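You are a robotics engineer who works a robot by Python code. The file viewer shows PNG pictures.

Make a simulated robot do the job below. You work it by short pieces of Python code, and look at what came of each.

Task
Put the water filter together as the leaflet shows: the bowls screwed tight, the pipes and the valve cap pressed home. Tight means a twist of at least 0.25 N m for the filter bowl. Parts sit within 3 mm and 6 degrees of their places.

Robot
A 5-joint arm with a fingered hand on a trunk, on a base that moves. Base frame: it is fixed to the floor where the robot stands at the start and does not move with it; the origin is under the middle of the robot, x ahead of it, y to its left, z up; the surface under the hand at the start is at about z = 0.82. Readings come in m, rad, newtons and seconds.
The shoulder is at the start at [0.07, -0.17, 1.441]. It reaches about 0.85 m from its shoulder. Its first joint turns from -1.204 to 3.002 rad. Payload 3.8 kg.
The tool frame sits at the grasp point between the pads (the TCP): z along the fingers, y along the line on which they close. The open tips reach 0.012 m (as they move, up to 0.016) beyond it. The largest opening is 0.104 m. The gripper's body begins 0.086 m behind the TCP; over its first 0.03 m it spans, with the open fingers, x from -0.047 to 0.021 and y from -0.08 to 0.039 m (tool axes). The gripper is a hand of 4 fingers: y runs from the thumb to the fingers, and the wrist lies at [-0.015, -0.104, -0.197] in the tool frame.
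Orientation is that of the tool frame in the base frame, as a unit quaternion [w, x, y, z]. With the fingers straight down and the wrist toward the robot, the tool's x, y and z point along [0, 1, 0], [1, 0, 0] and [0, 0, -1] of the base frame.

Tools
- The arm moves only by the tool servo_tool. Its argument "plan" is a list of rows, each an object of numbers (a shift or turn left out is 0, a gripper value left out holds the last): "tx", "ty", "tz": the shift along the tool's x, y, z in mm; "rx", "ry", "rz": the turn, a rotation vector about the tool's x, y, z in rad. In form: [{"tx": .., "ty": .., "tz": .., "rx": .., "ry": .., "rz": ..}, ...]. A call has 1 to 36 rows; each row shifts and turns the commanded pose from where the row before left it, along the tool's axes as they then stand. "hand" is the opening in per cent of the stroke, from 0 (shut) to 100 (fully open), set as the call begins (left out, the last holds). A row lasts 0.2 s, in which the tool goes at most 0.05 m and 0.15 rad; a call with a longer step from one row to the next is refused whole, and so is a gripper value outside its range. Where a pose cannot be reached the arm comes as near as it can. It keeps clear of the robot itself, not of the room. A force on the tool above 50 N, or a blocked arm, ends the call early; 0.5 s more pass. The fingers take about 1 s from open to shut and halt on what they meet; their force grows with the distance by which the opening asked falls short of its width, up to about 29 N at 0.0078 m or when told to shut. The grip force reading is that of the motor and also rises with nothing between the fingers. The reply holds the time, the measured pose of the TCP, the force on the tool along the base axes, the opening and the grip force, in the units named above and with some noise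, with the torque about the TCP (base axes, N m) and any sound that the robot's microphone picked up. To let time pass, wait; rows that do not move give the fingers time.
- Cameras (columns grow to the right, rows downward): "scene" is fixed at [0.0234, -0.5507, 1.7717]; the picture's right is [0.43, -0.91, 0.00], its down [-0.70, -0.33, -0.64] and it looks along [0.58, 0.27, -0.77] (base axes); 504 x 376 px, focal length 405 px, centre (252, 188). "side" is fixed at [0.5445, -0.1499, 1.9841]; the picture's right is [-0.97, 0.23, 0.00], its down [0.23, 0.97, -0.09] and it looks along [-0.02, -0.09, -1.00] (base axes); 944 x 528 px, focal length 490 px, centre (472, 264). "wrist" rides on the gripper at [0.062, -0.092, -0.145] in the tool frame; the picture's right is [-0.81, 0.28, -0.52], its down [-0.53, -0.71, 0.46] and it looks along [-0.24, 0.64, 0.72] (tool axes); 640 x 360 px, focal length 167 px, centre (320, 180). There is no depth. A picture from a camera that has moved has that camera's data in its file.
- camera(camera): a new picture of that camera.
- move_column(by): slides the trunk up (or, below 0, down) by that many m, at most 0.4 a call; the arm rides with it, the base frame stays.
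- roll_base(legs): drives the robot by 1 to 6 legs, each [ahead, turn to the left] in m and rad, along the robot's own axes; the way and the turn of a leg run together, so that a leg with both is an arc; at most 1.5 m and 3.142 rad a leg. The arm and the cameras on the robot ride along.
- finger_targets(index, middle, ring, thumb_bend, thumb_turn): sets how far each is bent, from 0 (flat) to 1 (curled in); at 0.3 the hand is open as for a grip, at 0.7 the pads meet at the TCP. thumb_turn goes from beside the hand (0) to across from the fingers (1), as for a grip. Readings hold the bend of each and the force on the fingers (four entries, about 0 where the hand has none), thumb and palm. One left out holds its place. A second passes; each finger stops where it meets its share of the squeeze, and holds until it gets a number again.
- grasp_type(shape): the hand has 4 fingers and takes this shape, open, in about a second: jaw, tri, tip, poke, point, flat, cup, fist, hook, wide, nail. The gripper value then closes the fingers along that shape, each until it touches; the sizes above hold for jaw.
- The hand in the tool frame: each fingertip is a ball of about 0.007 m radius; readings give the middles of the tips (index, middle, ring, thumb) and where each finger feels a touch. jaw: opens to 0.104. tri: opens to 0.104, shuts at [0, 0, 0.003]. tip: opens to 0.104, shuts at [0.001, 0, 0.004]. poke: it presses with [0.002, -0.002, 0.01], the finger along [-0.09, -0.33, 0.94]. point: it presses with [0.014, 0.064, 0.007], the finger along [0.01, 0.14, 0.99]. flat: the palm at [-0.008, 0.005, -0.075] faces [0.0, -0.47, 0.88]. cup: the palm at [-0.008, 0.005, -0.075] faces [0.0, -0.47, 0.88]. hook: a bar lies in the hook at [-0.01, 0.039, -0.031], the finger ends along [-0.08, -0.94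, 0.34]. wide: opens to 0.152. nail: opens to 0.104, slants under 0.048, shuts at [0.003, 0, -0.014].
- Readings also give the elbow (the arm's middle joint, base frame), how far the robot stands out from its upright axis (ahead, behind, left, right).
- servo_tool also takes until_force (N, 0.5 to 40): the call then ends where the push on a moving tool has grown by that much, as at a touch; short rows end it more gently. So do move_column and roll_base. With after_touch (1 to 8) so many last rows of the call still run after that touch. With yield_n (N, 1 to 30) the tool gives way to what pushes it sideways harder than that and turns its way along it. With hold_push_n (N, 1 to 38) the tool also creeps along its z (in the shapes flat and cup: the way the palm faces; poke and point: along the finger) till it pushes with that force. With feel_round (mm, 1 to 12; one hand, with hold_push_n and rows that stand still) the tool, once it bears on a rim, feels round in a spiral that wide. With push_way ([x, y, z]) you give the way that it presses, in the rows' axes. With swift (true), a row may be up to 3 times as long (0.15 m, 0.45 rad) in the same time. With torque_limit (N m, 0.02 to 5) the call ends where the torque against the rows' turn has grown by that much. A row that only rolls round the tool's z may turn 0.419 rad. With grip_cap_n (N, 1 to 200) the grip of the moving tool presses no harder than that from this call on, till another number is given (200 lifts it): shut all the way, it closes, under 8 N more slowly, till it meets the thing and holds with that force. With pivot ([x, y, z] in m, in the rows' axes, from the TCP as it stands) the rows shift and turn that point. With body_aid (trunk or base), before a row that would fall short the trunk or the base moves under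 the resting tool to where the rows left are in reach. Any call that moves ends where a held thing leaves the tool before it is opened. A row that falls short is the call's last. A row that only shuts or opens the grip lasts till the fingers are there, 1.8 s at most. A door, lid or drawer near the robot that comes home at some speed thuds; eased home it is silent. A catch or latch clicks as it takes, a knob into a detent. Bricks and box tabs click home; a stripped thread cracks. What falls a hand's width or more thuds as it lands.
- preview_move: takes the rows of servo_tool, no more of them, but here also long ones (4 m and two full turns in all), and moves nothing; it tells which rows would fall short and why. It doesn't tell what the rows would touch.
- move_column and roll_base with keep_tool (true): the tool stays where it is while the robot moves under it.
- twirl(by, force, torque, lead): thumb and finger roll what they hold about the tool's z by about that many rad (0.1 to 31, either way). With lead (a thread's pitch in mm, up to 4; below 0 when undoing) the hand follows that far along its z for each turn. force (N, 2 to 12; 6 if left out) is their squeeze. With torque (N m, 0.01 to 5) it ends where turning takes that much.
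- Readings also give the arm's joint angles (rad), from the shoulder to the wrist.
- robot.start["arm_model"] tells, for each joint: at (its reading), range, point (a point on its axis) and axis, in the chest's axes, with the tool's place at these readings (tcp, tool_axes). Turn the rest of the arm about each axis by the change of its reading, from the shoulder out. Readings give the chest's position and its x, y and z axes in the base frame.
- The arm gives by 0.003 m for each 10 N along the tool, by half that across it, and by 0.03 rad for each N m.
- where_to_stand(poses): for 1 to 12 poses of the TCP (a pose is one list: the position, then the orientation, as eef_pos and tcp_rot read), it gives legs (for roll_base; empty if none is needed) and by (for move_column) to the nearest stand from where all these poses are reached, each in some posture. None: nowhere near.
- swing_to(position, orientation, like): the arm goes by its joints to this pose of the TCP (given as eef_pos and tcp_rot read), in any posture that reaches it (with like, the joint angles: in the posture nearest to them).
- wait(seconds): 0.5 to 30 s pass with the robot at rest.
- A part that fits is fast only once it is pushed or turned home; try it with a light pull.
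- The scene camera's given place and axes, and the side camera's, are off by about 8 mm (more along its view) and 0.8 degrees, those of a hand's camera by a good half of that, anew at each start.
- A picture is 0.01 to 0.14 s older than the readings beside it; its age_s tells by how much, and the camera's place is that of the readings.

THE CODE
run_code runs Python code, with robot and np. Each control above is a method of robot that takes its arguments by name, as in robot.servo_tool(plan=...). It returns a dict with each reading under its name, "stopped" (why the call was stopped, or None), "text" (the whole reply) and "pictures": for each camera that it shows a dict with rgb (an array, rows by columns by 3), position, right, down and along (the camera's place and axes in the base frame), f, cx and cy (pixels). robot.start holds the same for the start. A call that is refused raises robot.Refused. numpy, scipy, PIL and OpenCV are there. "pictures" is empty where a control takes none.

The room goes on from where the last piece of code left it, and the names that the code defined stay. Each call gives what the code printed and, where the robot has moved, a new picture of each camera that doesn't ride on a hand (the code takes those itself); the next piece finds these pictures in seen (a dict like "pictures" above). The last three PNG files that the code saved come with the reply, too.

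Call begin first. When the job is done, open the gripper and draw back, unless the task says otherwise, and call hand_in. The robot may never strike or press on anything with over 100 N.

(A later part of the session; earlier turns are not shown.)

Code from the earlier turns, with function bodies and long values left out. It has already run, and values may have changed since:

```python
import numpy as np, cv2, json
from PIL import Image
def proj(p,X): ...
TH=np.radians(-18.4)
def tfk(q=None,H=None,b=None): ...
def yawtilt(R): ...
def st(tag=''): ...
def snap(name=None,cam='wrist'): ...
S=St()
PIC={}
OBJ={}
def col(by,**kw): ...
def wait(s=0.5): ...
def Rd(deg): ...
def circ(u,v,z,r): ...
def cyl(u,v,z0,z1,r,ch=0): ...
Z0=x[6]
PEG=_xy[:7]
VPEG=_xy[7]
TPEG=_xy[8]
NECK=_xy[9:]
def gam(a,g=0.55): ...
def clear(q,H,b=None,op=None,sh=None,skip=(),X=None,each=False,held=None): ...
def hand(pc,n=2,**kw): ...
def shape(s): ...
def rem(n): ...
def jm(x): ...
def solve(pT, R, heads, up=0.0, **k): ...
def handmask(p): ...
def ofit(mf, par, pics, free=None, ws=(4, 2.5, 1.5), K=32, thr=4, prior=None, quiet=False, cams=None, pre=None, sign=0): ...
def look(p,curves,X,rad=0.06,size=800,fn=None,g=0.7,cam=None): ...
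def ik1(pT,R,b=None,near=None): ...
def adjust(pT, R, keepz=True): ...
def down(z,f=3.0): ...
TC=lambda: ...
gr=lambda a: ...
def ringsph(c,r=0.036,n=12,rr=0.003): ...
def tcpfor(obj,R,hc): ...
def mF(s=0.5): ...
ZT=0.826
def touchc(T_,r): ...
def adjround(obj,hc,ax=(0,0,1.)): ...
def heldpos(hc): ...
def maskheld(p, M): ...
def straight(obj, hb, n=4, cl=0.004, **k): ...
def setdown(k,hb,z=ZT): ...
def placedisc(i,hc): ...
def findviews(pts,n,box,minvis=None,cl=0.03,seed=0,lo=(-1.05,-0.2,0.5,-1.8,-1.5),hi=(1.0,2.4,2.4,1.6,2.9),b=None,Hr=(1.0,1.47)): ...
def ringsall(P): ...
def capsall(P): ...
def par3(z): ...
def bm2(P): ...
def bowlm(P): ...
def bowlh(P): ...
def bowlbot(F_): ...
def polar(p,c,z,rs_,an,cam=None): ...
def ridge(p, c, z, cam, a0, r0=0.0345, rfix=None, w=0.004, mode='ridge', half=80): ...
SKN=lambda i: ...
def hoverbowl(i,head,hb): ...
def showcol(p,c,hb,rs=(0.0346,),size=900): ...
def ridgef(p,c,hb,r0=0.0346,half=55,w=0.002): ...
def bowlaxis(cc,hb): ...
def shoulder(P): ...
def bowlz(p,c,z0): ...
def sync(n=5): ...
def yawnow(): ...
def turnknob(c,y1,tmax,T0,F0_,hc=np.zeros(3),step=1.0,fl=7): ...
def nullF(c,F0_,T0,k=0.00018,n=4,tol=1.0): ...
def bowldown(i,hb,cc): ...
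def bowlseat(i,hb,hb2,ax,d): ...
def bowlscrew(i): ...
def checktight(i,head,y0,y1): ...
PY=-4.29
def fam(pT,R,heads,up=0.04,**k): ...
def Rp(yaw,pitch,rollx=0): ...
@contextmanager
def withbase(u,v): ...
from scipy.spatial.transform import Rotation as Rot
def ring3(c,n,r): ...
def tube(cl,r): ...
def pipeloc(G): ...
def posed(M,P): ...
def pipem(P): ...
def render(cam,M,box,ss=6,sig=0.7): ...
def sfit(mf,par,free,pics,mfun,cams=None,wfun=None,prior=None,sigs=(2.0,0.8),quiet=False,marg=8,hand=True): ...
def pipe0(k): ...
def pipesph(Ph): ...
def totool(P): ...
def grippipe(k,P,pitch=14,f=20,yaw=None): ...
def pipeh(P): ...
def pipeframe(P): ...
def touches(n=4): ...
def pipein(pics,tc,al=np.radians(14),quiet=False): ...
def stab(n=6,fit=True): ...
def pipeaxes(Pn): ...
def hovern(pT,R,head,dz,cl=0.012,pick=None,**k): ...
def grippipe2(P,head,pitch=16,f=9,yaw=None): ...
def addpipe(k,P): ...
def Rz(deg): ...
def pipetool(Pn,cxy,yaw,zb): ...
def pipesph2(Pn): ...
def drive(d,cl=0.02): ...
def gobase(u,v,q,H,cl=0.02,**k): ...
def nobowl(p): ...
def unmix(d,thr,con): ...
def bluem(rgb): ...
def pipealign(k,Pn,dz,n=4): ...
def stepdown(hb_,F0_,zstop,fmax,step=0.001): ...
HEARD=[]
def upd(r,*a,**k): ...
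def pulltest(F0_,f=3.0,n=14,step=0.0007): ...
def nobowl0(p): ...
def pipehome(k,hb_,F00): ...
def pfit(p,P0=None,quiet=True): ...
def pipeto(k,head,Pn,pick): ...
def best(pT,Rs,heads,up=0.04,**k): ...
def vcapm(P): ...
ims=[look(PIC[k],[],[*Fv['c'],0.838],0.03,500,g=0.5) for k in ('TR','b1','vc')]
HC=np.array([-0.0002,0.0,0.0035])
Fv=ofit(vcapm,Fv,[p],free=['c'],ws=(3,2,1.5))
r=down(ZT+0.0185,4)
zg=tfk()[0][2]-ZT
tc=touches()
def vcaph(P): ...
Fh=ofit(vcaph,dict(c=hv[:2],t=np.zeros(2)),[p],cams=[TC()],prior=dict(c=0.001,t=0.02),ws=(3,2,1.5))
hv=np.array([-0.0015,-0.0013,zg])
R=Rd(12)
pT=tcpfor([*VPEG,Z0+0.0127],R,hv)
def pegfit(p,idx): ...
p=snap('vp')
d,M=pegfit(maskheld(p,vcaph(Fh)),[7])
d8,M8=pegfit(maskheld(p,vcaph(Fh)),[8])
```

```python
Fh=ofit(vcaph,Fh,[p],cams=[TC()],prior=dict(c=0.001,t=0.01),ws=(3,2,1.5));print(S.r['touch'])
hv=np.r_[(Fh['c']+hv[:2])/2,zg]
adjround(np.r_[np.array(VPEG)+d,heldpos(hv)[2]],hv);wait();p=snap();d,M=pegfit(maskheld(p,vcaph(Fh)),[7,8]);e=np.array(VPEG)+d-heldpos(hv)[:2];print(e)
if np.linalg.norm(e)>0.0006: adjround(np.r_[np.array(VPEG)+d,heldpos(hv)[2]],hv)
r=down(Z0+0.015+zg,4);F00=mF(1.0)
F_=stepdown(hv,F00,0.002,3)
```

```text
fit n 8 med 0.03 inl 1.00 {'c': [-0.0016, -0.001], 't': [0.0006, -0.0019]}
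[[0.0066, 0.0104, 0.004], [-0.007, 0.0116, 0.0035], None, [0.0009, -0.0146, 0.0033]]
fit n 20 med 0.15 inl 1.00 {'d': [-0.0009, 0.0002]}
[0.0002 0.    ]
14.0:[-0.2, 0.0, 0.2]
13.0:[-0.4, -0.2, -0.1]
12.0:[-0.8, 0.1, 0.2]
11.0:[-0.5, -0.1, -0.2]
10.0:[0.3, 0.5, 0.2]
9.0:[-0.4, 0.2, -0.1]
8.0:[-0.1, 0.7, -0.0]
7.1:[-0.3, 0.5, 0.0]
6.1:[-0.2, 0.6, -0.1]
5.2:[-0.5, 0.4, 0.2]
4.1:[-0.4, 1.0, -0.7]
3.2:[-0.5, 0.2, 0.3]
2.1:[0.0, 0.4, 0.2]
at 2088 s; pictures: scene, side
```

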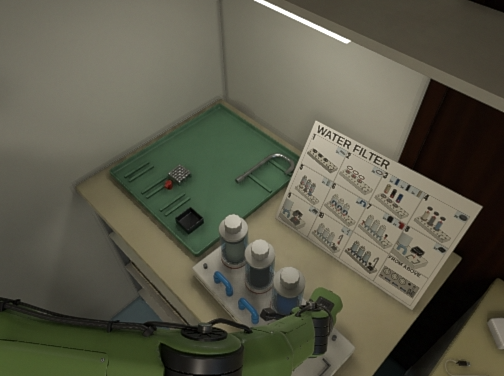

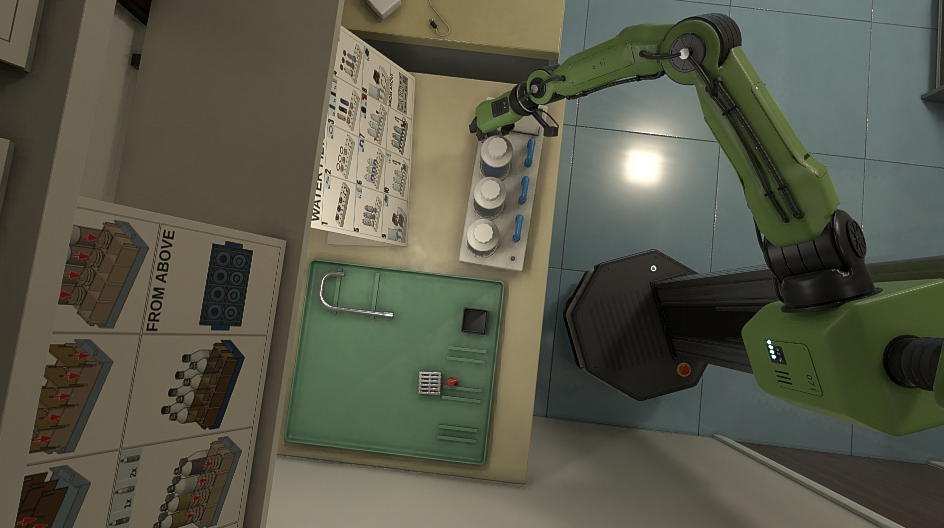

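```python
def presshome(hb_,F00,op,f=22,fmax=12,zmin=-0.008):
    n0=len(HEARD);hand(0,3,grip_cap_n=f)
    F_=stepdown(hb_,F00,zmin,fmax,0.0006);ok=pulltest(F00,n=18);print('heard',HEARD[n0:],'holds',ok)
    if not ok: return False
    col(-0.001);hand(op,4);S.held=None;wait();col(0.04);wait();return True
ok=presshome(hv,F00,40)
if ok:
    OBJ['vcap']=[*VPEG,0.014,0.85,Z0+0.025];p=snap('vcp');d8,M8=pegfit(p,[8])
    Fv=ofit(vcapm,dict(c=np.array(VPEG)+d8,z=Z0,h=0.0243,r=0.0136),[p],free=['c','z'],ws=(3,2,1.5));print(Fv['z']-Z0,Fv['c']-VPEG-d8)
    Image.fromarray(look(p,vcapm(Fv),[*VPEG,0.88],0.07,800)).save('a.png')
```

```text
>> heard: snap t=2099
1.5:[-1.4, 1.2, 0.0]
0.9:[-1.4, 1.2, 0.6]
0.4:[-1.2, 1.5, 0.7]
-0.2:[-1.0, 1.5, 1.1]
-0.8:[-2.4, 2.8, 2.4]
-1.4:[-1.6, 1.1, 3.7]
-2.0:[-1.9, 0.5, 3.3]
-2.5:[-2.6, 1.1, 6.0]
-3.0:[-2.5, 1.2, 5.7]
-3.5:[-2.7, 2.3, 7.5]
heard: snap
-4.0:[-3.0, 2.3, 7.6]
-4.5:[-2.7, 1.9, 9.1]
-4.9:[-3.1, 1.1, 9.2]
-5.4:[-4.3, 1.3, 11.7]
-5.8:[-4.2, 1.4, 11.9]
-6.3:[-4.4, 1.1, 11.4]
-6.7:[-5.0, 0.5, 14.1]
pull 13.9 10.0 9.5 6.9 6.8 3.5 1.2 1.4 -0.7 -1.3 -4.1 [ 1.   2.7 -4.1]
heard [(2098.7, 'heard: snap')] holds True
numpy/_core/fromnumeric.py:3860: RuntimeWarning: Mean of empty slice.
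  return _methods._mean(a, axis=axis, dtype=dtype,
numpy/_core/_methods.py:144: RuntimeWarning: invalid value encountered in scalar divide
  ret = ret.dtype.type(ret / rcount)
fit n 0 med nan inl nan {'d': [0.0, 0.0]}
fit n 25 med 0.04 inl 1.00 {'c': [0.5509, -0.3746], 'z': 0.8611}
0.0006120941620484377 [0.0003 0.0003]
at 2123 s; pictures: scene, side, a.png
```

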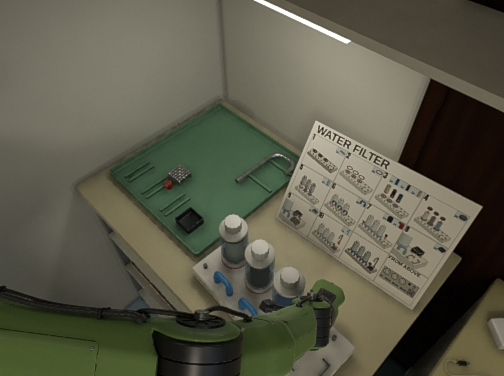

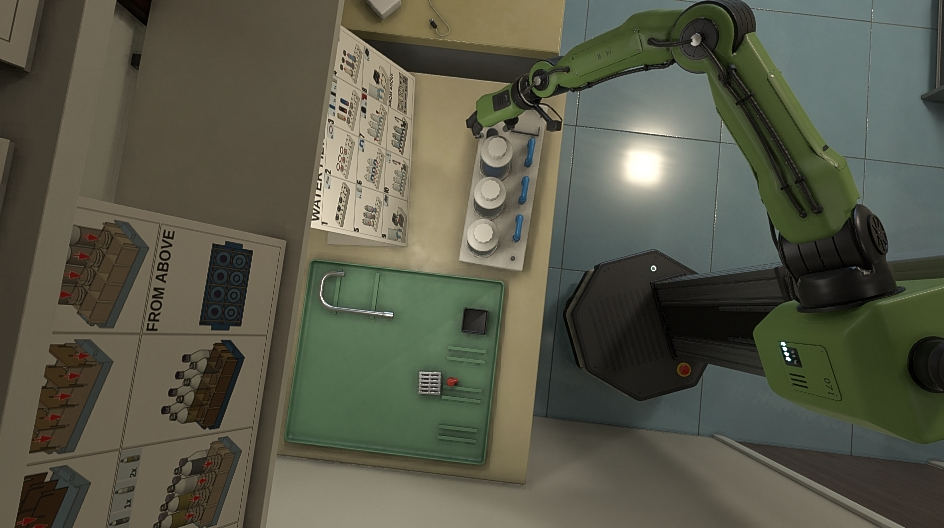

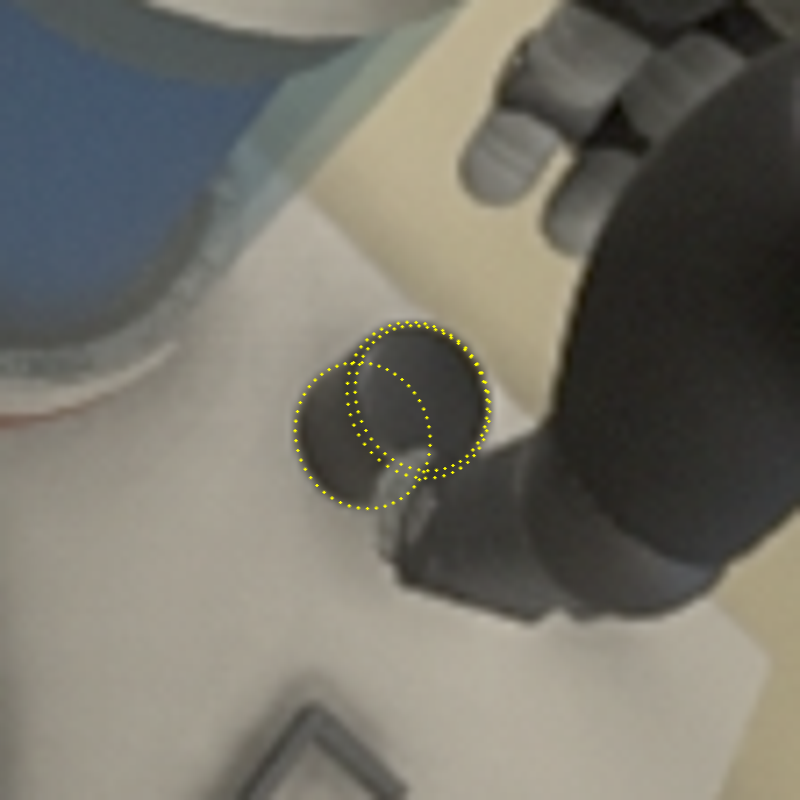

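```python
def redm(rgb): a=rgb.astype(float);return unmix(a[...,0]-a[...,1],25,25)
def redloc(P): return [np.r_[ring3([0,0,0],[0,0,1],P['r']),ring3([0,0,P['h']],[0,0,1],P['r'])],np.r_[ring3([0,0,P['hs']],[1,0,0],P['rs']),ring3([P['L'],0,P['hs']],[1,0,0],P['rs'])]]
def redmod(P): return posed(redloc(P),P)
RP=dict(c=np.array([0.5962,0.2017]),a=np.radians(201.3),z=ZT,t=np.zeros(2),r=0.0086,h=0.022,hs=0.02,rs=0.0045,L=0.018)
col(0.15);shape('tip');hand(30,2)
R=Rd(100);pT=np.r_[RP['c'],ZT+0.0195]
print(hovern(pT,R,60,0.045,pick=lambda x:x[5]));wait();st();p=snap('ra')
Fr=sfit(redmod,RP,['c','a','r','h','hs','rs','L'],[p,PIC['p1a']],redm,prior=dict(r=0.002,h=0.004,hs=0.004,rs=0.002,L=0.005))
Image.fromarray(np.hstack([Fr['im'],look(p,[],[*RP['c'],0.84],0.04,500)])).save('a.png')
```

```text
True
 t=2140 T [0.5962 0.2016 0.8906] read [0.5971 0.201  0.8901] yaw 99.9 tilt 0.0 q [-0.841   2.0255  1.3443  0.6767  1.471 ] H 1.1840 F [0.6, 0.7, -0.4] open 0.0331 grip 0.0 stop None ['mean force: [0.04, 0.14, -0.56]']
sfit err 0.054 {'c': [0.5949, 0.2006], 'a': 3.5346, 'r': 0.0082, 'h': 0.0255, 'hs': 0.0221, 'rs': 0.0046, 'L': 0.0167}
at 2140 s; pictures: scene, side, a.png
```

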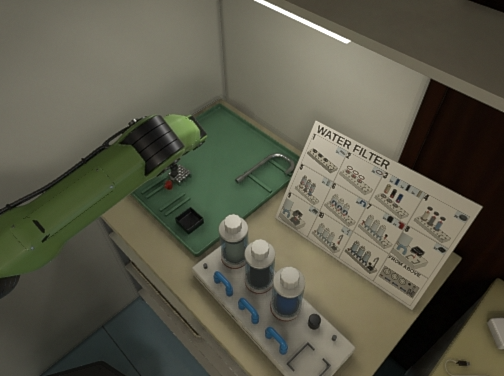

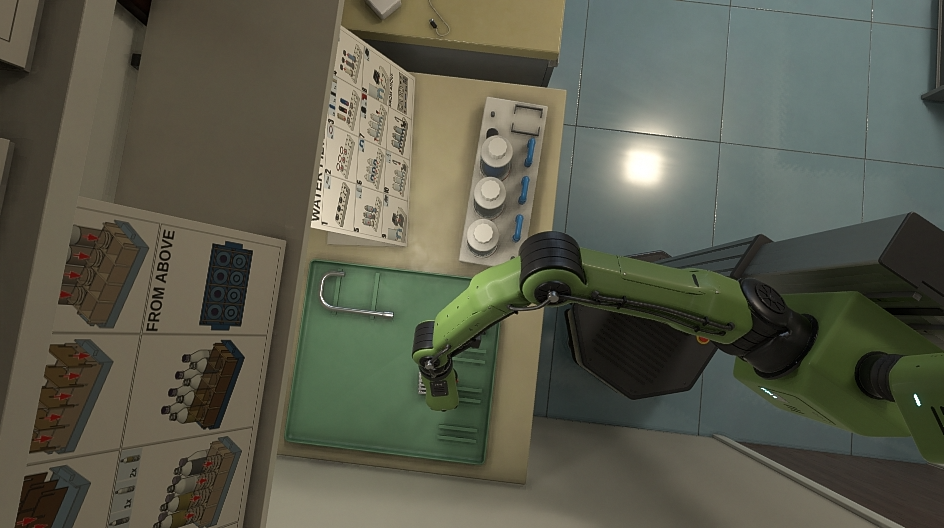

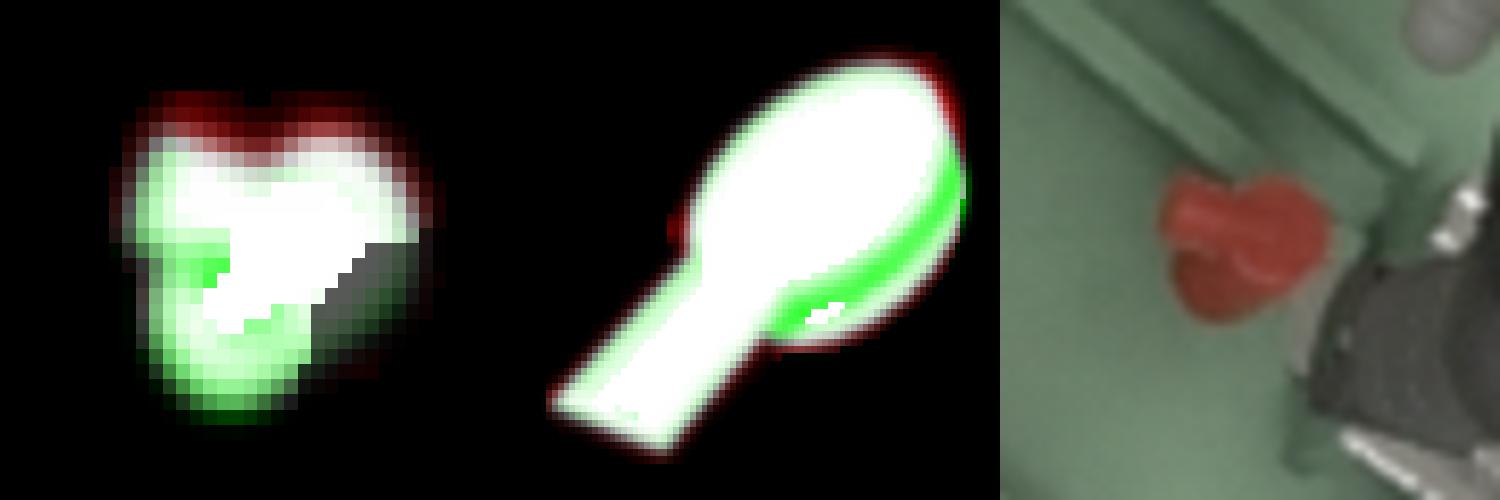

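```python
Fr1=sfit(redmod,Fr,['c','a','r','h','hs','rs','L'],[PIC['p1a']],redm,prior=dict(r=0.001,h=0.001,hs=0.002,rs=0.002,L=0.005))
Fr2=sfit(redmod,Fr1,['c','a','h','hs'],[p],redm,prior=dict(h=0.002,hs=0.002))
Image.fromarray(np.hstack([Fr1['im'],Fr2['im']])).save('a.png')
HR=np.array([0.001,0,0.0035])
for pt in (6,10,14):
    R=Rp(100,pt);x=ik1(np.r_[Fr2['c'],ZT+0.016]-R@HR,R);print(pt,x.round(2),clear(x[:5],x[5],each=3,op=0.028,skip=('red',)))
    R=Rp(-16,pt)
    for l in solve(np.r_[PEG[0],Z0+0.016]-R@HR,R,range(20,56,5),0.04,op=0.026,sh='tip',skip=('peg0','plate')): print('    head %.0f'%np.degrees(l[2][6]-TH),l[2][:6].round(2),l[0],l[1])
```

```text
sfit err 0.052 {'c': [0.5949, 0.2007], 'a': 3.517, 'r': 0.0084, 'h': 0.0246, 'hs': 0.0209, 'rs': 0.0047, 'L': 0.0167}
sfit err 0.035 {'c': [0.5947, 0.2025], 'a': 3.5456, 'h': 0.0234, 'hs': 0.0215}
6 [-0.76  1.95  1.35  0.72  1.43  1.12] {'rail4': 0.0038, 'grid': 0.0068, 'floor': 0.0077}
    head 25 [-0.05  0.57  2.24 -1.66  0.9   1.24] 0.0077 pp0:4
    head 30 [-0.23  0.68  2.17 -1.49  1.12  1.28] 0.0077 pp0:4
    head 35 [-0.38  0.8   2.13 -1.39  1.33  1.31] 0.0077 pp0:4
    head 40 [-0.53  0.91  2.1  -1.32  1.56  1.33] 0.0077 pp0:4
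    head 45 [-0.7   1.05  2.08 -1.27  1.82  1.34] 0.0078 pp0:4
    head 50 [-0.91  1.22  2.07 -1.23  2.14  1.34] 0.0079 pp0:4
10 [-0.71  1.89  1.35  0.75  1.41  1.11] {'rail4': 0.0051, 'floor': 0.0063, 'grid': 0.0069}
    head 25 [ 0.01  0.61  2.36 -1.78  0.9   1.19] 0.0084 pp0:4
    head 30 [-0.22  0.76  2.3  -1.6   1.16  1.23] 0.0084 pp0:4
    head 35 [-0.41  0.91  2.26 -1.49  1.42  1.26] 0.0084 pp0:4
    head 40 [-0.6   1.07  2.23 -1.42  1.71  1.28] 0.0085 pp0:4
    head 45 [-0.83  1.27  2.21 -1.37  2.06  1.3 ] 0.0086 pp0:4
14 [-0.66  1.84  1.34  0.78  1.39  1.1 ] {'floor': 0.0048, 'rail4': 0.0064, 'grid': 0.0069}
    head 25 [ 0.09  0.64  2.45 -1.9   0.87  1.14] 0.0092 pp0:4
    head 30 [-0.19  0.82  2.4  -1.7   1.19  1.19] 0.0092 pp0:4
    head 35 [-0.42  1.01  2.37 -1.59  1.51  1.22] 0.0093 pp0:4
    head 40 [-0.67  1.24  2.33 -1.51  1.88  1.25] 0.0093 pp0:4
    head 45 [-1.    1.53  2.29 -1.47  2.37  1.27] 0.0093 pp0:4
at 2140 s; pictures: a.png
```

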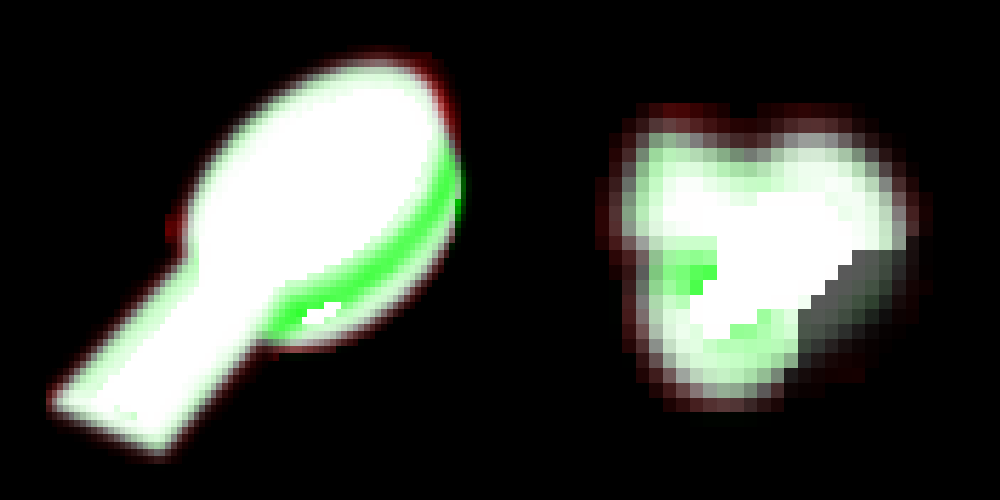

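```python
RG=dict(r=0.0084,h=0.024,hs=0.0212,rs=0.0047,L=0.0167)
HR=np.array([0.0005,-0.0003,0.0035]);R=Rp(100,6);hand(27,2)
adjust(np.r_[Fr2['c'],ZT+0.016+0.025]-R@HR,R);wait();p=snap();Fr2=sfit(redmod,dict(Fr2,**RG),['c','a'],[p],redm);e=Fr2['c']-heldpos(HR)[:2];print(e,S.r['fingertips'])
if np.linalg.norm(e)>0.0005: adjust(tfk()[0]+np.r_[e,0],R)
r=down(tfk()[0][2]-heldpos(HR)[2]+ZT+0.016,4);assert not r['stopped'];print(mF())
Rh0=totool(Fr2)
hand(0,8,grip_cap_n=3);wait(0.6);hand(0,3,grip_cap_n=7);wait();st();S.op=0.02
rem('red');col(0.01);wait();col(0.03);wait();st();tc=touches();print(tc)
def redfit(p,P,quiet=False):
    o=sfit(redmod,P,['c','z','a','t'],[p],redm,cams=[TC()],prior=dict(c=0.0007,z=0.0003,t=0.03,a=0.2),quiet=True);o['R']=o['R0']@Rot.from_euler('z',o['a']).as_matrix()@Rot.from_rotvec([*o['t'],0]).as_matrix();o['hb']=np.r_[o['c'],o['z']]
    print('  red',(o['hb']*1e3).round(1),'a %.1f'%np.degrees(o['a']),'t',np.degrees(o['t']).round(1),'err %.3f'%o['err'],'pinch',((o['hb']+o['R'][:,2]*0.016)*1e3).round(1));return o
print(Rh0['c'],Rh0['z']);p=snap('rh');Rh=redfit(p,Rh0)
Image.fromarray(np.hstack([Rh['im'],look(p,[],[0,0,0.008],0.03,500,cam=TC())])).save('a.png')
```

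```text
sfit err 0.021 {'c': [0.5948, 0.2025], 'a': 3.5321}
[-0.0001 -0.0001] [[-0.0011, 0.0198, 0.0039], [-0.0089, -0.0034, -0.0466], [-0.0245, -0.0065, -0.0567], [0.0005, -0.0219, 0.0029]]
[-0.2657 -0.12    0.66  ]
 t=2150 T [0.5958 0.2027 0.8455] read [0.5968 0.2028 0.8456] yaw 100.0 tilt 5.9 q [-0.759   1.9468  1.352   0.7154  1.4326] H 1.1225 F [-0.5, 0.0, 0.7] open 0.0112 grip 7.1 stop None ['mean force: [-0.17, -0.28, 0.89]', 'touch: [[0.0003, 0.0085, 0.0041], -, -, [-0.0005, -0.0092, 0.0039]]']
 t=2153 T [0.5959 0.2024 0.8854] read [0.5956 0.2018 0.8836] yaw 100.1 tilt 5.9 q [-0.7594  1.9466  1.3516  0.7159  1.4322] H 1.1625 F [-0.2, 0.4, -1.2] open 0.0111 grip 6.6 stop None ['mean force: [-0.25, 0.43, -0.55]', 'touch: [[0.0013, 0.0086, 0.0041], -, -, [-0.0002, -0.0082, 0.0032]]']
[array([0.0009, 0.0088, 0.0038]), None, None, array([ 0.0002, -0.009 ,  0.004 ])]
[ 0.0009 -0.002 ] 0.019424834996251684
  red [ 1.4 -2.1 19.5] a -0.5 t [-0.4  1.6] err 0.014 pinch [ 1.8 -0.7  3.5]
at 2157 s; pictures: scene, side, a.png
```

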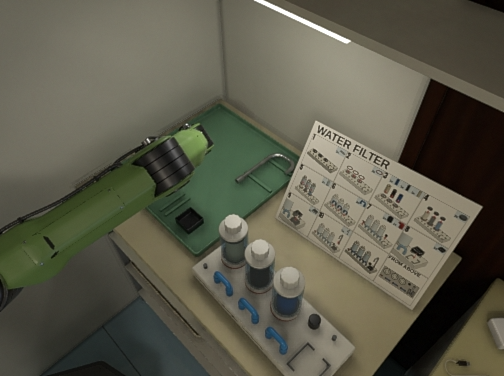

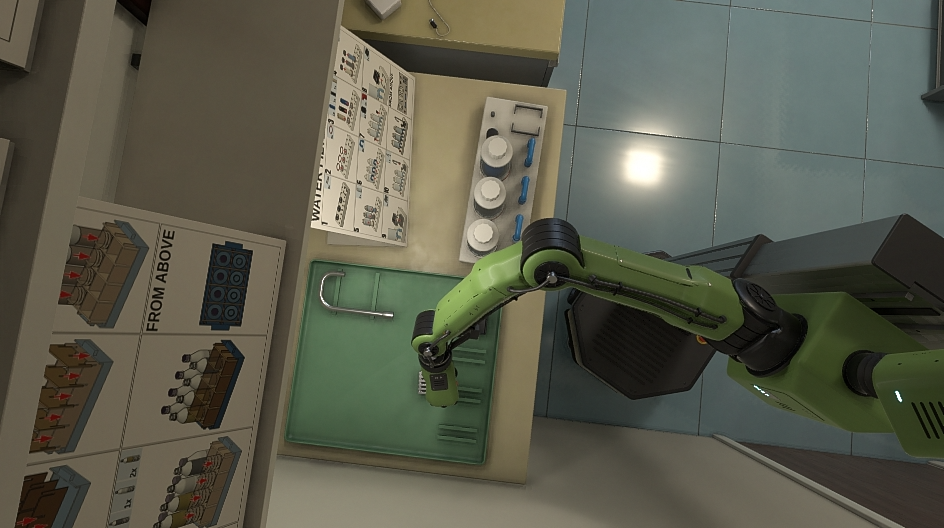

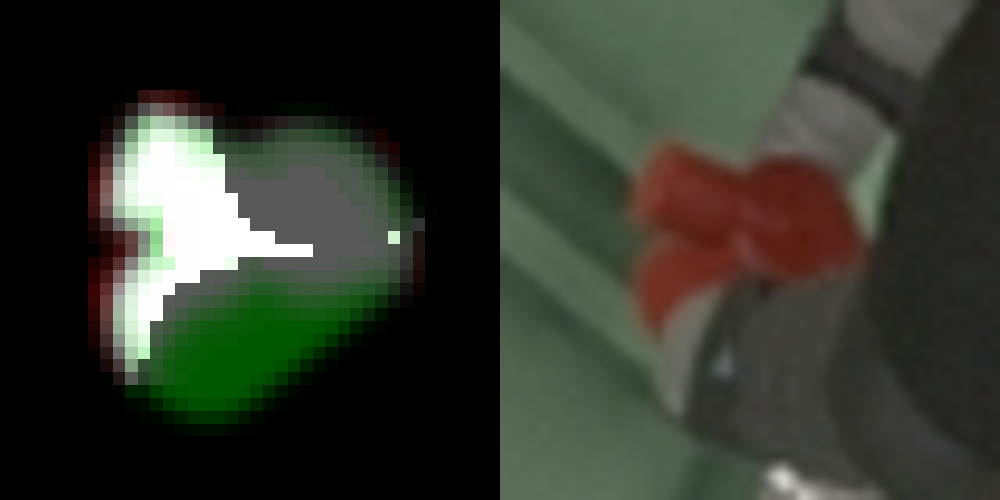

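```python
def redw(p):
    W=1-cv2.dilate(handmask(p),np.ones((3,3),np.uint8));M=redmod(Rh)
    m=np.zeros_like(W);cv2.fillConvexPoly(m,cv2.convexHull(proj(TC(),np.r_[M[0][20:],M[1]]).round().astype(np.int32)),1);m=cv2.dilate(m,np.ones((7,7),np.uint8))
    c0=proj(TC(),M[0][20:].mean(0));yy,xx=np.mgrid[:W.shape[0],:W.shape[1]]
    return np.maximum(W,m*(yy<c0[1]+1)*(xx<c0[0]+5))
def redfit(p,P):
    o=sfit(redmod,dict(Rh0,a=P['a']),['c','z','a','t'],[p],redm,cams=[TC()],prior=dict(c=0.0007,z=0.0002,t=0.03,a=0.2),quiet=True,hand=False,wfun=redw);o['R']=o['R0']@Rot.from_euler('z',o['a']).as_matrix()@Rot.from_rotvec([*o['t'],0]).as_matrix();o['hb']=np.r_[o['c'],o['z']]
    print('  red',(o['hb']*1e3).round(1),'a %.1f'%np.degrees(o['a']),'t',np.degrees(o['t']).round(1),'err %.3f'%o['err'],'pinch',((o['hb']+o['R'][:,2]*0.016)*1e3).round(1));return o
Rh=redfit(p,Rh);im=Rh['im']
S.held=np.array([[*(Rh['hb']+Rh['R']@v),r_] for v,r_ in (([0,0,0.006],0.0095),([0,0,0.018],0.0095),([0.013,0,0.021],0.006))])
def objtool(hb_,R_,cxy,ang,zb): R=Rz(ang)@R_.T;return np.r_[cxy,zb]-R@hb_,R
col(0.1);pT,R=objtool(Rh['hb'],Rh['R'],PEG[0],PY+90,Z0+0.0127)
print(hovern(pT,R,38,0.03,0.01,pick=lambda x:jm(x)));wait();st()
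p=snap('rp');Rh=redfit(p,Rh);d,M=pegfit(maskheld(p,redmod(Rh)),[0])
Image.fromarray(np.hstack([im,Rh['im'],look(p,M,[*PEG[0],0.88],0.06,500)])).save('a.png')
```

```text
red [ 1.3 -2.1 19.4] a -4.2 t [-3.  2.] err 0.016 pinch [ 1.7 -1.3  3.5]
Traceback (most recent call last):
  File "code179", line 13, in <module>
    print(hovern(pT,R,38,0.03,0.01,pick=lambda x:jm(x)));wait();st()
          ~~~~~~^^^^^^^^^^^^^^^^^^^^^^^^^^^^^^^^^^^^^^^
  File "code146", line 4, in hovern
    x=L[0] if pick is None else max(L,key=pick);s=np.r_[x,b[2]];s[5]+=dz
                                ~~~^^^^^^^^^^^^
ValueError: max() iterable argument is empty
at 2159 s; pictures: scene, side
```

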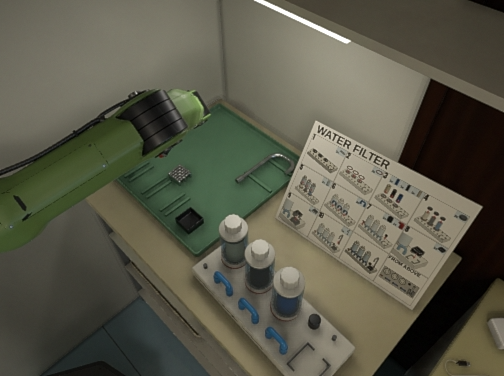

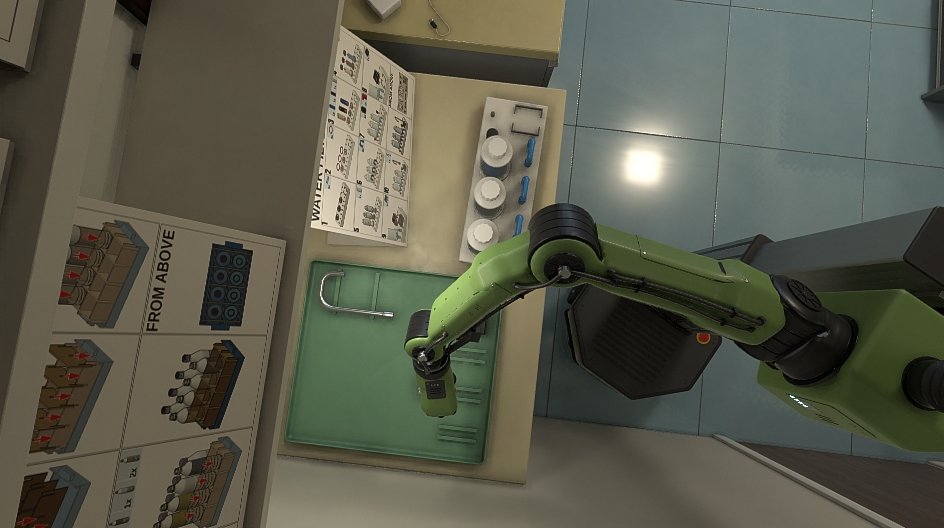

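```python
def redfit(p,P,free=('c','a')):
    o=sfit(redmod,dict(Rh0,a=P['a']),list(free),[p],redm,cams=[TC()],prior=dict(c=0.0005,t=0.005,a=0.2),quiet=True,hand=False,wfun=redw);o['R']=o['R0']@Rot.from_euler('z',o['a']).as_matrix()@Rot.from_rotvec([*o['t'],0]).as_matrix();o['hb']=np.r_[o['c'],o['z']]
    print('  red',(o['hb']*1e3).round(1),'a %.1f'%np.degrees(o['a']),'t',np.degrees(o['t']).round(1),'err %.3f'%o['err'],'pinch',((o['hb']+o['R'][:,2]*0.016)*1e3).round(1));return o
Rh=redfit(PIC['rh'],Rh);wait();p=snap();Rh=redfit(p,Rh);print(S.r['touch'])
Image.fromarray(np.hstack([Rh['im'],look(p,redmod(Rh),[0,0,0.008],0.025,500,cam=TC())])).save('a.png')
pT,R=objtool(Rh['hb'],Rh['R'],PEG[0],PY+90,Z0+0.0127);print(yawtilt(R))
for l in solve(pT,R,range(20,56,4),0.04,op=0.026,skip=('peg0','plate')): print('    head %.0f'%np.degrees(l[2][6]-TH),l[2][:6].round(2),l[0],l[1])
```

```text
red [ 1.6 -2.8 19.4] a -1.2 t [0. 0.] err 0.019 pinch [ 1.6 -1.2  3.5]
  red [ 1.  -2.6 19.4] a -0.5 t [0. 0.] err 0.018 pinch [ 1.  -0.9  3.5]
[[0.0, 0.009, 0.0038], None, None, [0.0005, -0.0085, 0.0044]]
(np.float64(-16.128175025200775), np.float64(5.93729381000706))
    head 24 [-0.01  0.54  2.25 -1.7   0.86  1.24] 0.0095 b0
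    head 28 [-0.16  0.64  2.19 -1.55  1.03  1.28] 0.0095 b0
    head 32 [-0.29  0.73  2.15 -1.45  1.2   1.31] 0.0094 b0
    head 36 [-0.41  0.82  2.11 -1.37  1.38  1.33] 0.0094 b0
    head 40 [-0.53  0.91  2.09 -1.32  1.56  1.34] 0.0093 b0
    head 44 [-0.66  1.01  2.07 -1.27  1.76  1.35] 0.0092 b0
    head 48 [-0.81  1.13  2.07 -1.24  1.99  1.36] 0.0092 b0
    head 52 [-1.02  1.31  2.07 -1.21  2.3   1.36] 0.0092 b0
at 2159 s; pictures: scene, side, a.png
```

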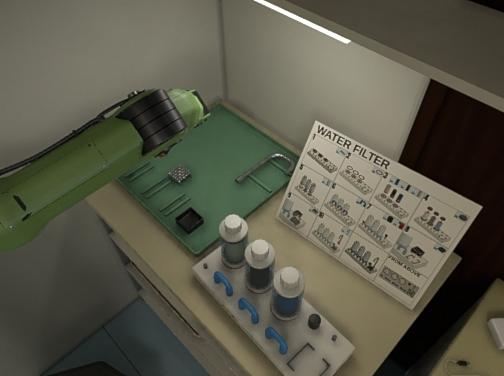

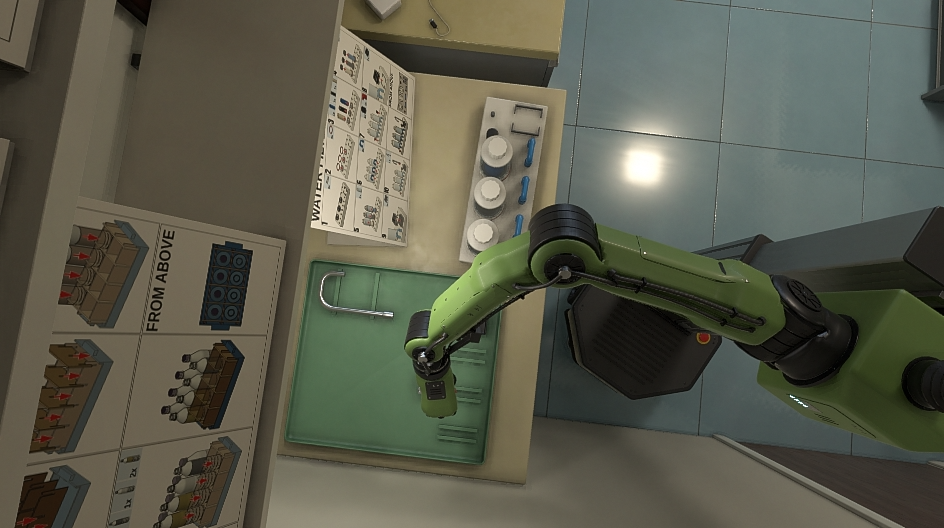

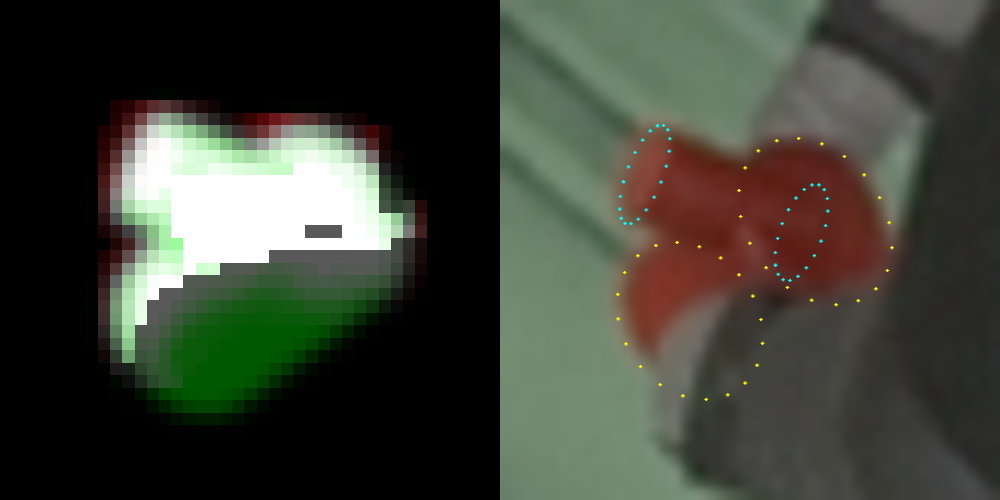

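```python
print(hovern(pT,R,32,0.15,0.008,pick=lambda x:jm(x)));print(min(clear(S.q,S.H-dz_,op=0.022) for dz_ in np.linspace(0,0.125,10)))
r=down(pT[2]+0.025,4);assert not r['stopped']
for it in range(4):
    wait();p=snap('rp');Rh=redfit(p,Rh);d,M=pegfit(maskheld(p,redmod(Rh)),[0]);hb_=Rh['hb']*0.5+Rh0_hb*0.5 if False else Rh['hb']
    pT,R=objtool(hb_,Rh['R'],np.array(PEG[0])+d,PY+90,Z0+0.0127+0.02);e=np.array(PEG[0])+d-heldpos(hb_)[:2];er=np.degrees(Rot.from_matrix(R@tfk()[1].T).as_rotvec());print(e,er)
    if np.linalg.norm(e)<0.0005 and np.abs(er).max()<1: break
    adjust(pT,R)
st();Image.fromarray(np.hstack([Rh['im'],look(p,M,[*PEG[0],0.88],0.05,500)])).save('a.png')
```

```text
True
(0.0101, 'b0')
  red [ 0.4 -2.2 19.4] a 3.2 t [0. 0.] err 0.072 pinch [ 0.4 -0.5  3.5]
fit n 17 med 0.09 inl 1.00 {'d': [0.0002, 0.0016]}
[-0.0008  0.0021] [-0.0107  0.004  -3.7041]
  red [ 1.2 -2.3 19.4] a -3.8 t [0. 0.] err 0.068 pinch [ 1.2 -0.6  3.5]
fit n 12 med 0.11 inl 1.00 {'d': [-0.0, 0.0017]}
[ 0.0002 -0.0004] [0.006  0.0264 6.9127]
  red [ 0.8 -2.1 19.4] a -2.1 t [0. 0.] err 0.058 pinch [ 0.8 -0.4  3.5]
fit n 13 med 0.04 inl 1.00 {'d': [-0.0005, 0.0017]}
[-0.001   0.0006] [ 0.0384 -0.0186 -1.6295]
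  red [ 0.9 -2.1 19.4] a -2.6 t [0. 0.] err 0.042 pinch [ 0.9 -0.4  3.5]
fit n 10 med 0.10 inl 1.00 {'d': [-0.0004, 0.0015]}
[ 0.0003 -0.0002] [ 0.0374 -0.0032  0.4925]
 t=2193 T [ 0.4777 -0.0914  0.9128] read [ 0.4781 -0.0912  0.9137] yaw -14.5 tilt 5.9 q [-0.3153  0.7353  2.1413 -1.4112  1.2106] H 1.3352 F [0.3, 0.0, -0.2] open 0.012 grip 6.5 stop None ['mean force: [0.18, -0.11, -0.17]', 'touch: [[0.0005, 0.0092, 0.0047], -, -, [0.0, -0.0083, 0.0035]]']
at 2193 s; pictures: scene, side, a.png
```

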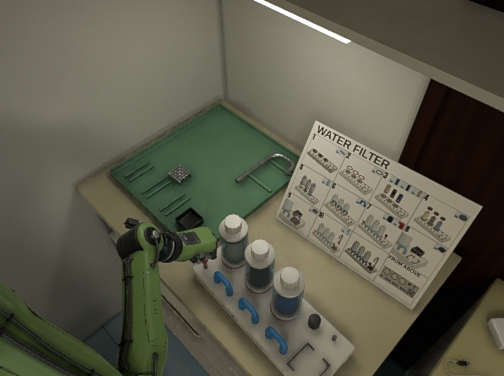

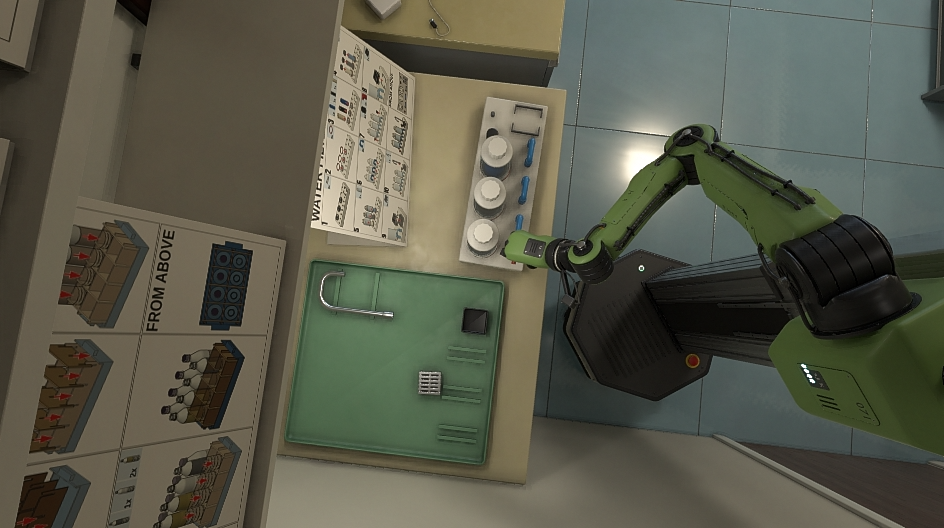

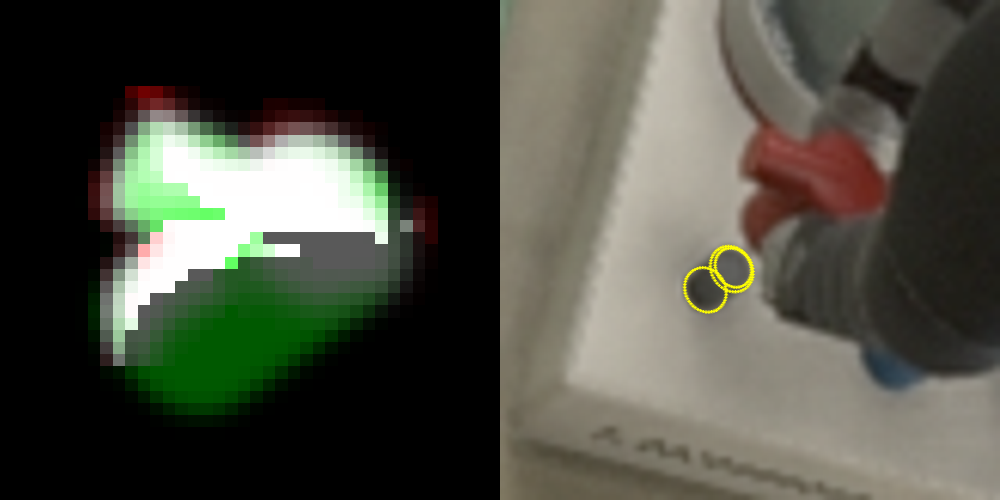

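```python
hb_=Rh['hb'];r=down(tfk()[0][2]-heldpos(hb_)[2]+Z0+0.015,4);F00=mF(1.0)
F_=stepdown(hb_,F00,0.002,3);p=snap();Rh=redfit(p,Rh)
if F_[2]<2:
    ok=presshome(hb_,F00,27,f=16,fmax=10)
    p=snap('rdone');Fr3=sfit(redmod,dict(RG,c=np.array(PEG[0]),a=np.radians(PY+90),z=Z0,t=np.zeros(2)),['c','a'],[p],redm);print(np.degrees(Fr3['a'])-90-PY)
    Image.fromarray(np.hstack([Fr3['im'],look(p,[],[*PEG[0],0.88],0.05,500)])).save('a.png')
```

```text
14.0:[0.2, -0.1, -0.2]
13.1:[0.1, -0.0, 0.1]
12.2:[0.1, -0.1, -0.1]
11.1:[0.3, -0.1, -0.5]
10.1:[-0.3, -0.1, -0.0]
9.1:[0.1, -0.0, -0.6]
8.1:[-0.2, 0.3, -0.4]
7.1:[0.1, -0.1, -0.6]
6.0:[0.3, 0.1, 0.1]
5.0:[0.2, -0.1, -0.5]
4.0:[-0.4, 0.4, -0.3]
3.1:[-0.1, 0.5, -0.2]
2.0:[-0.4, 0.2, -0.5]
  red [ 0.4 -2.4 19.4] a 2.9 t [0. 0.] err 0.092 pinch [ 0.4 -0.8  3.5]
  >> heard: snap t=2217
1.5:[-0.3, -0.0, -0.1]
0.9:[-0.2, -0.1, -0.1]
0.3:[-0.6, 0.2, -0.2]
-0.3:[-0.6, 0.2, -0.5]
-0.8:[0.7, -0.1, 2.1]
-1.3:[0.7, -0.3, 3.1]
heard: snap
-1.8:[0.6, -0.8, 4.0]
-2.2:[1.4, -1.8, 6.1]
-2.6:[1.0, -1.6, 6.3]
-3.0:[0.0, -1.1, 7.4]
-3.4:[-0.2, -0.8, 7.1]
-3.7:[0.1, -0.9, 8.4]
-4.1:[0.4, -1.5, 9.9]
-4.4:[-1.0, -2.8, 9.0]
-5.0:[1.7, -0.1, 8.3]
-5.5:[0.7, 0.4, 8.5]
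-5.9:[1.5, -0.9, 9.5]
-6.4:[1.5, -0.8, 11.6]
  >> heard: pop t=2237
pull 9.5 10.0 4.3 2.7 0.2 -1.1 -1.9 -1.5 -1.0 -0.7 -1.5 -1.7 -4.6 [-3.3 15.9 -4.6]
heard [(2217.1, 'heard: snap'), (2237.4, 'heard: pop')] holds True
sfit err 0.086 {'c': [0.4804, -0.0994], 'a': 1.4327}
-3.6245831909091555
at 2250 s; pictures: scene, side, a.png
```

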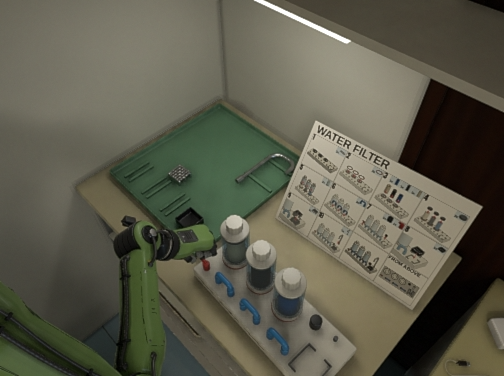

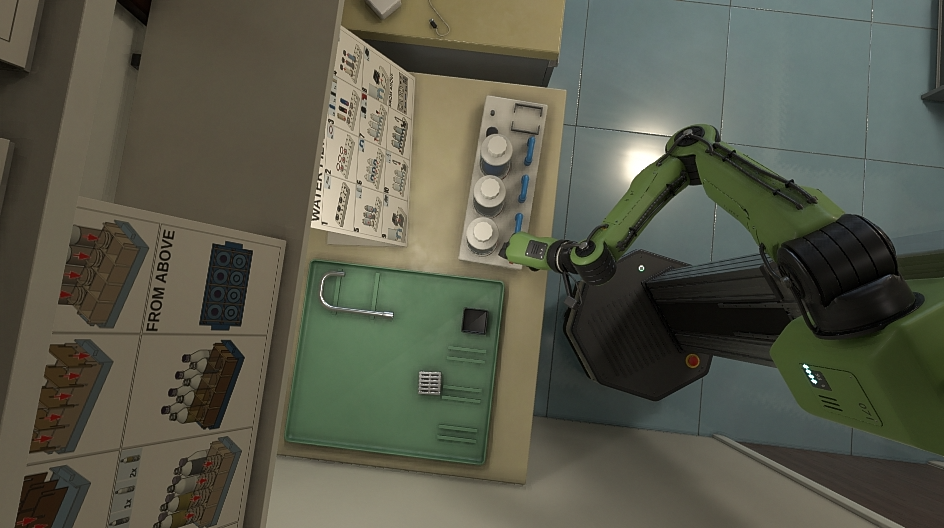

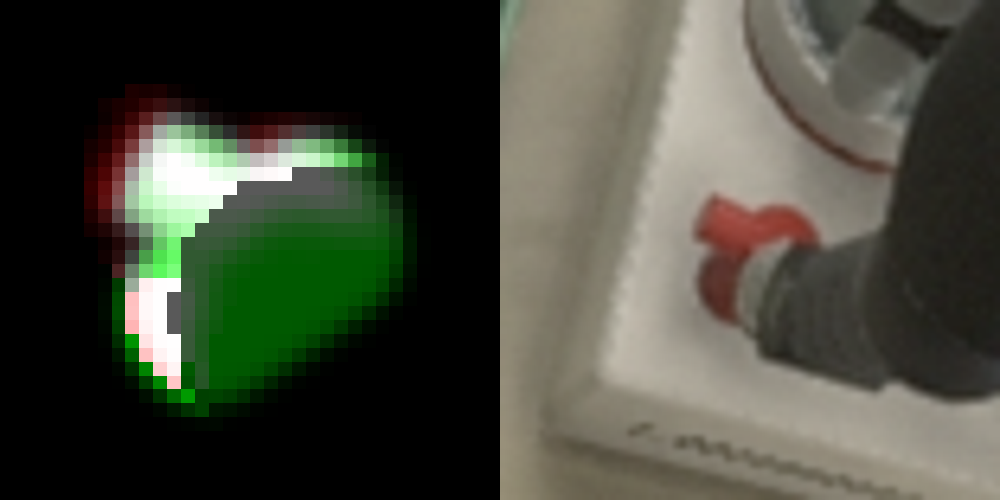

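```python
col(0.05);wait();p=snap('r2');Image.fromarray(gam(p['rgb']) if False else p['rgb']).resize((1600,900),Image.LANCZOS).save('a.png')
ps=snap('side_r','side');Image.fromarray(np.hstack([look(x,[circ(*NECK[i],Z0+0.151,0.0188) for i in range(3)],[0.51,-0.26,0.9],0.24,800) for x in (ps,)])).save('b.png')
```

```text
(pts, n, box, minvis=None, cl=0.03, seed=0, lo=(-1.05, -0.2, 0.5, -1.8, -1.5), hi=(1.0, 2.4, 2.4, 1.6, 2.9), b=None, Hr=(1.0, 1.47))
at 2252 s; pictures: scene, side, a.png, b.png
```

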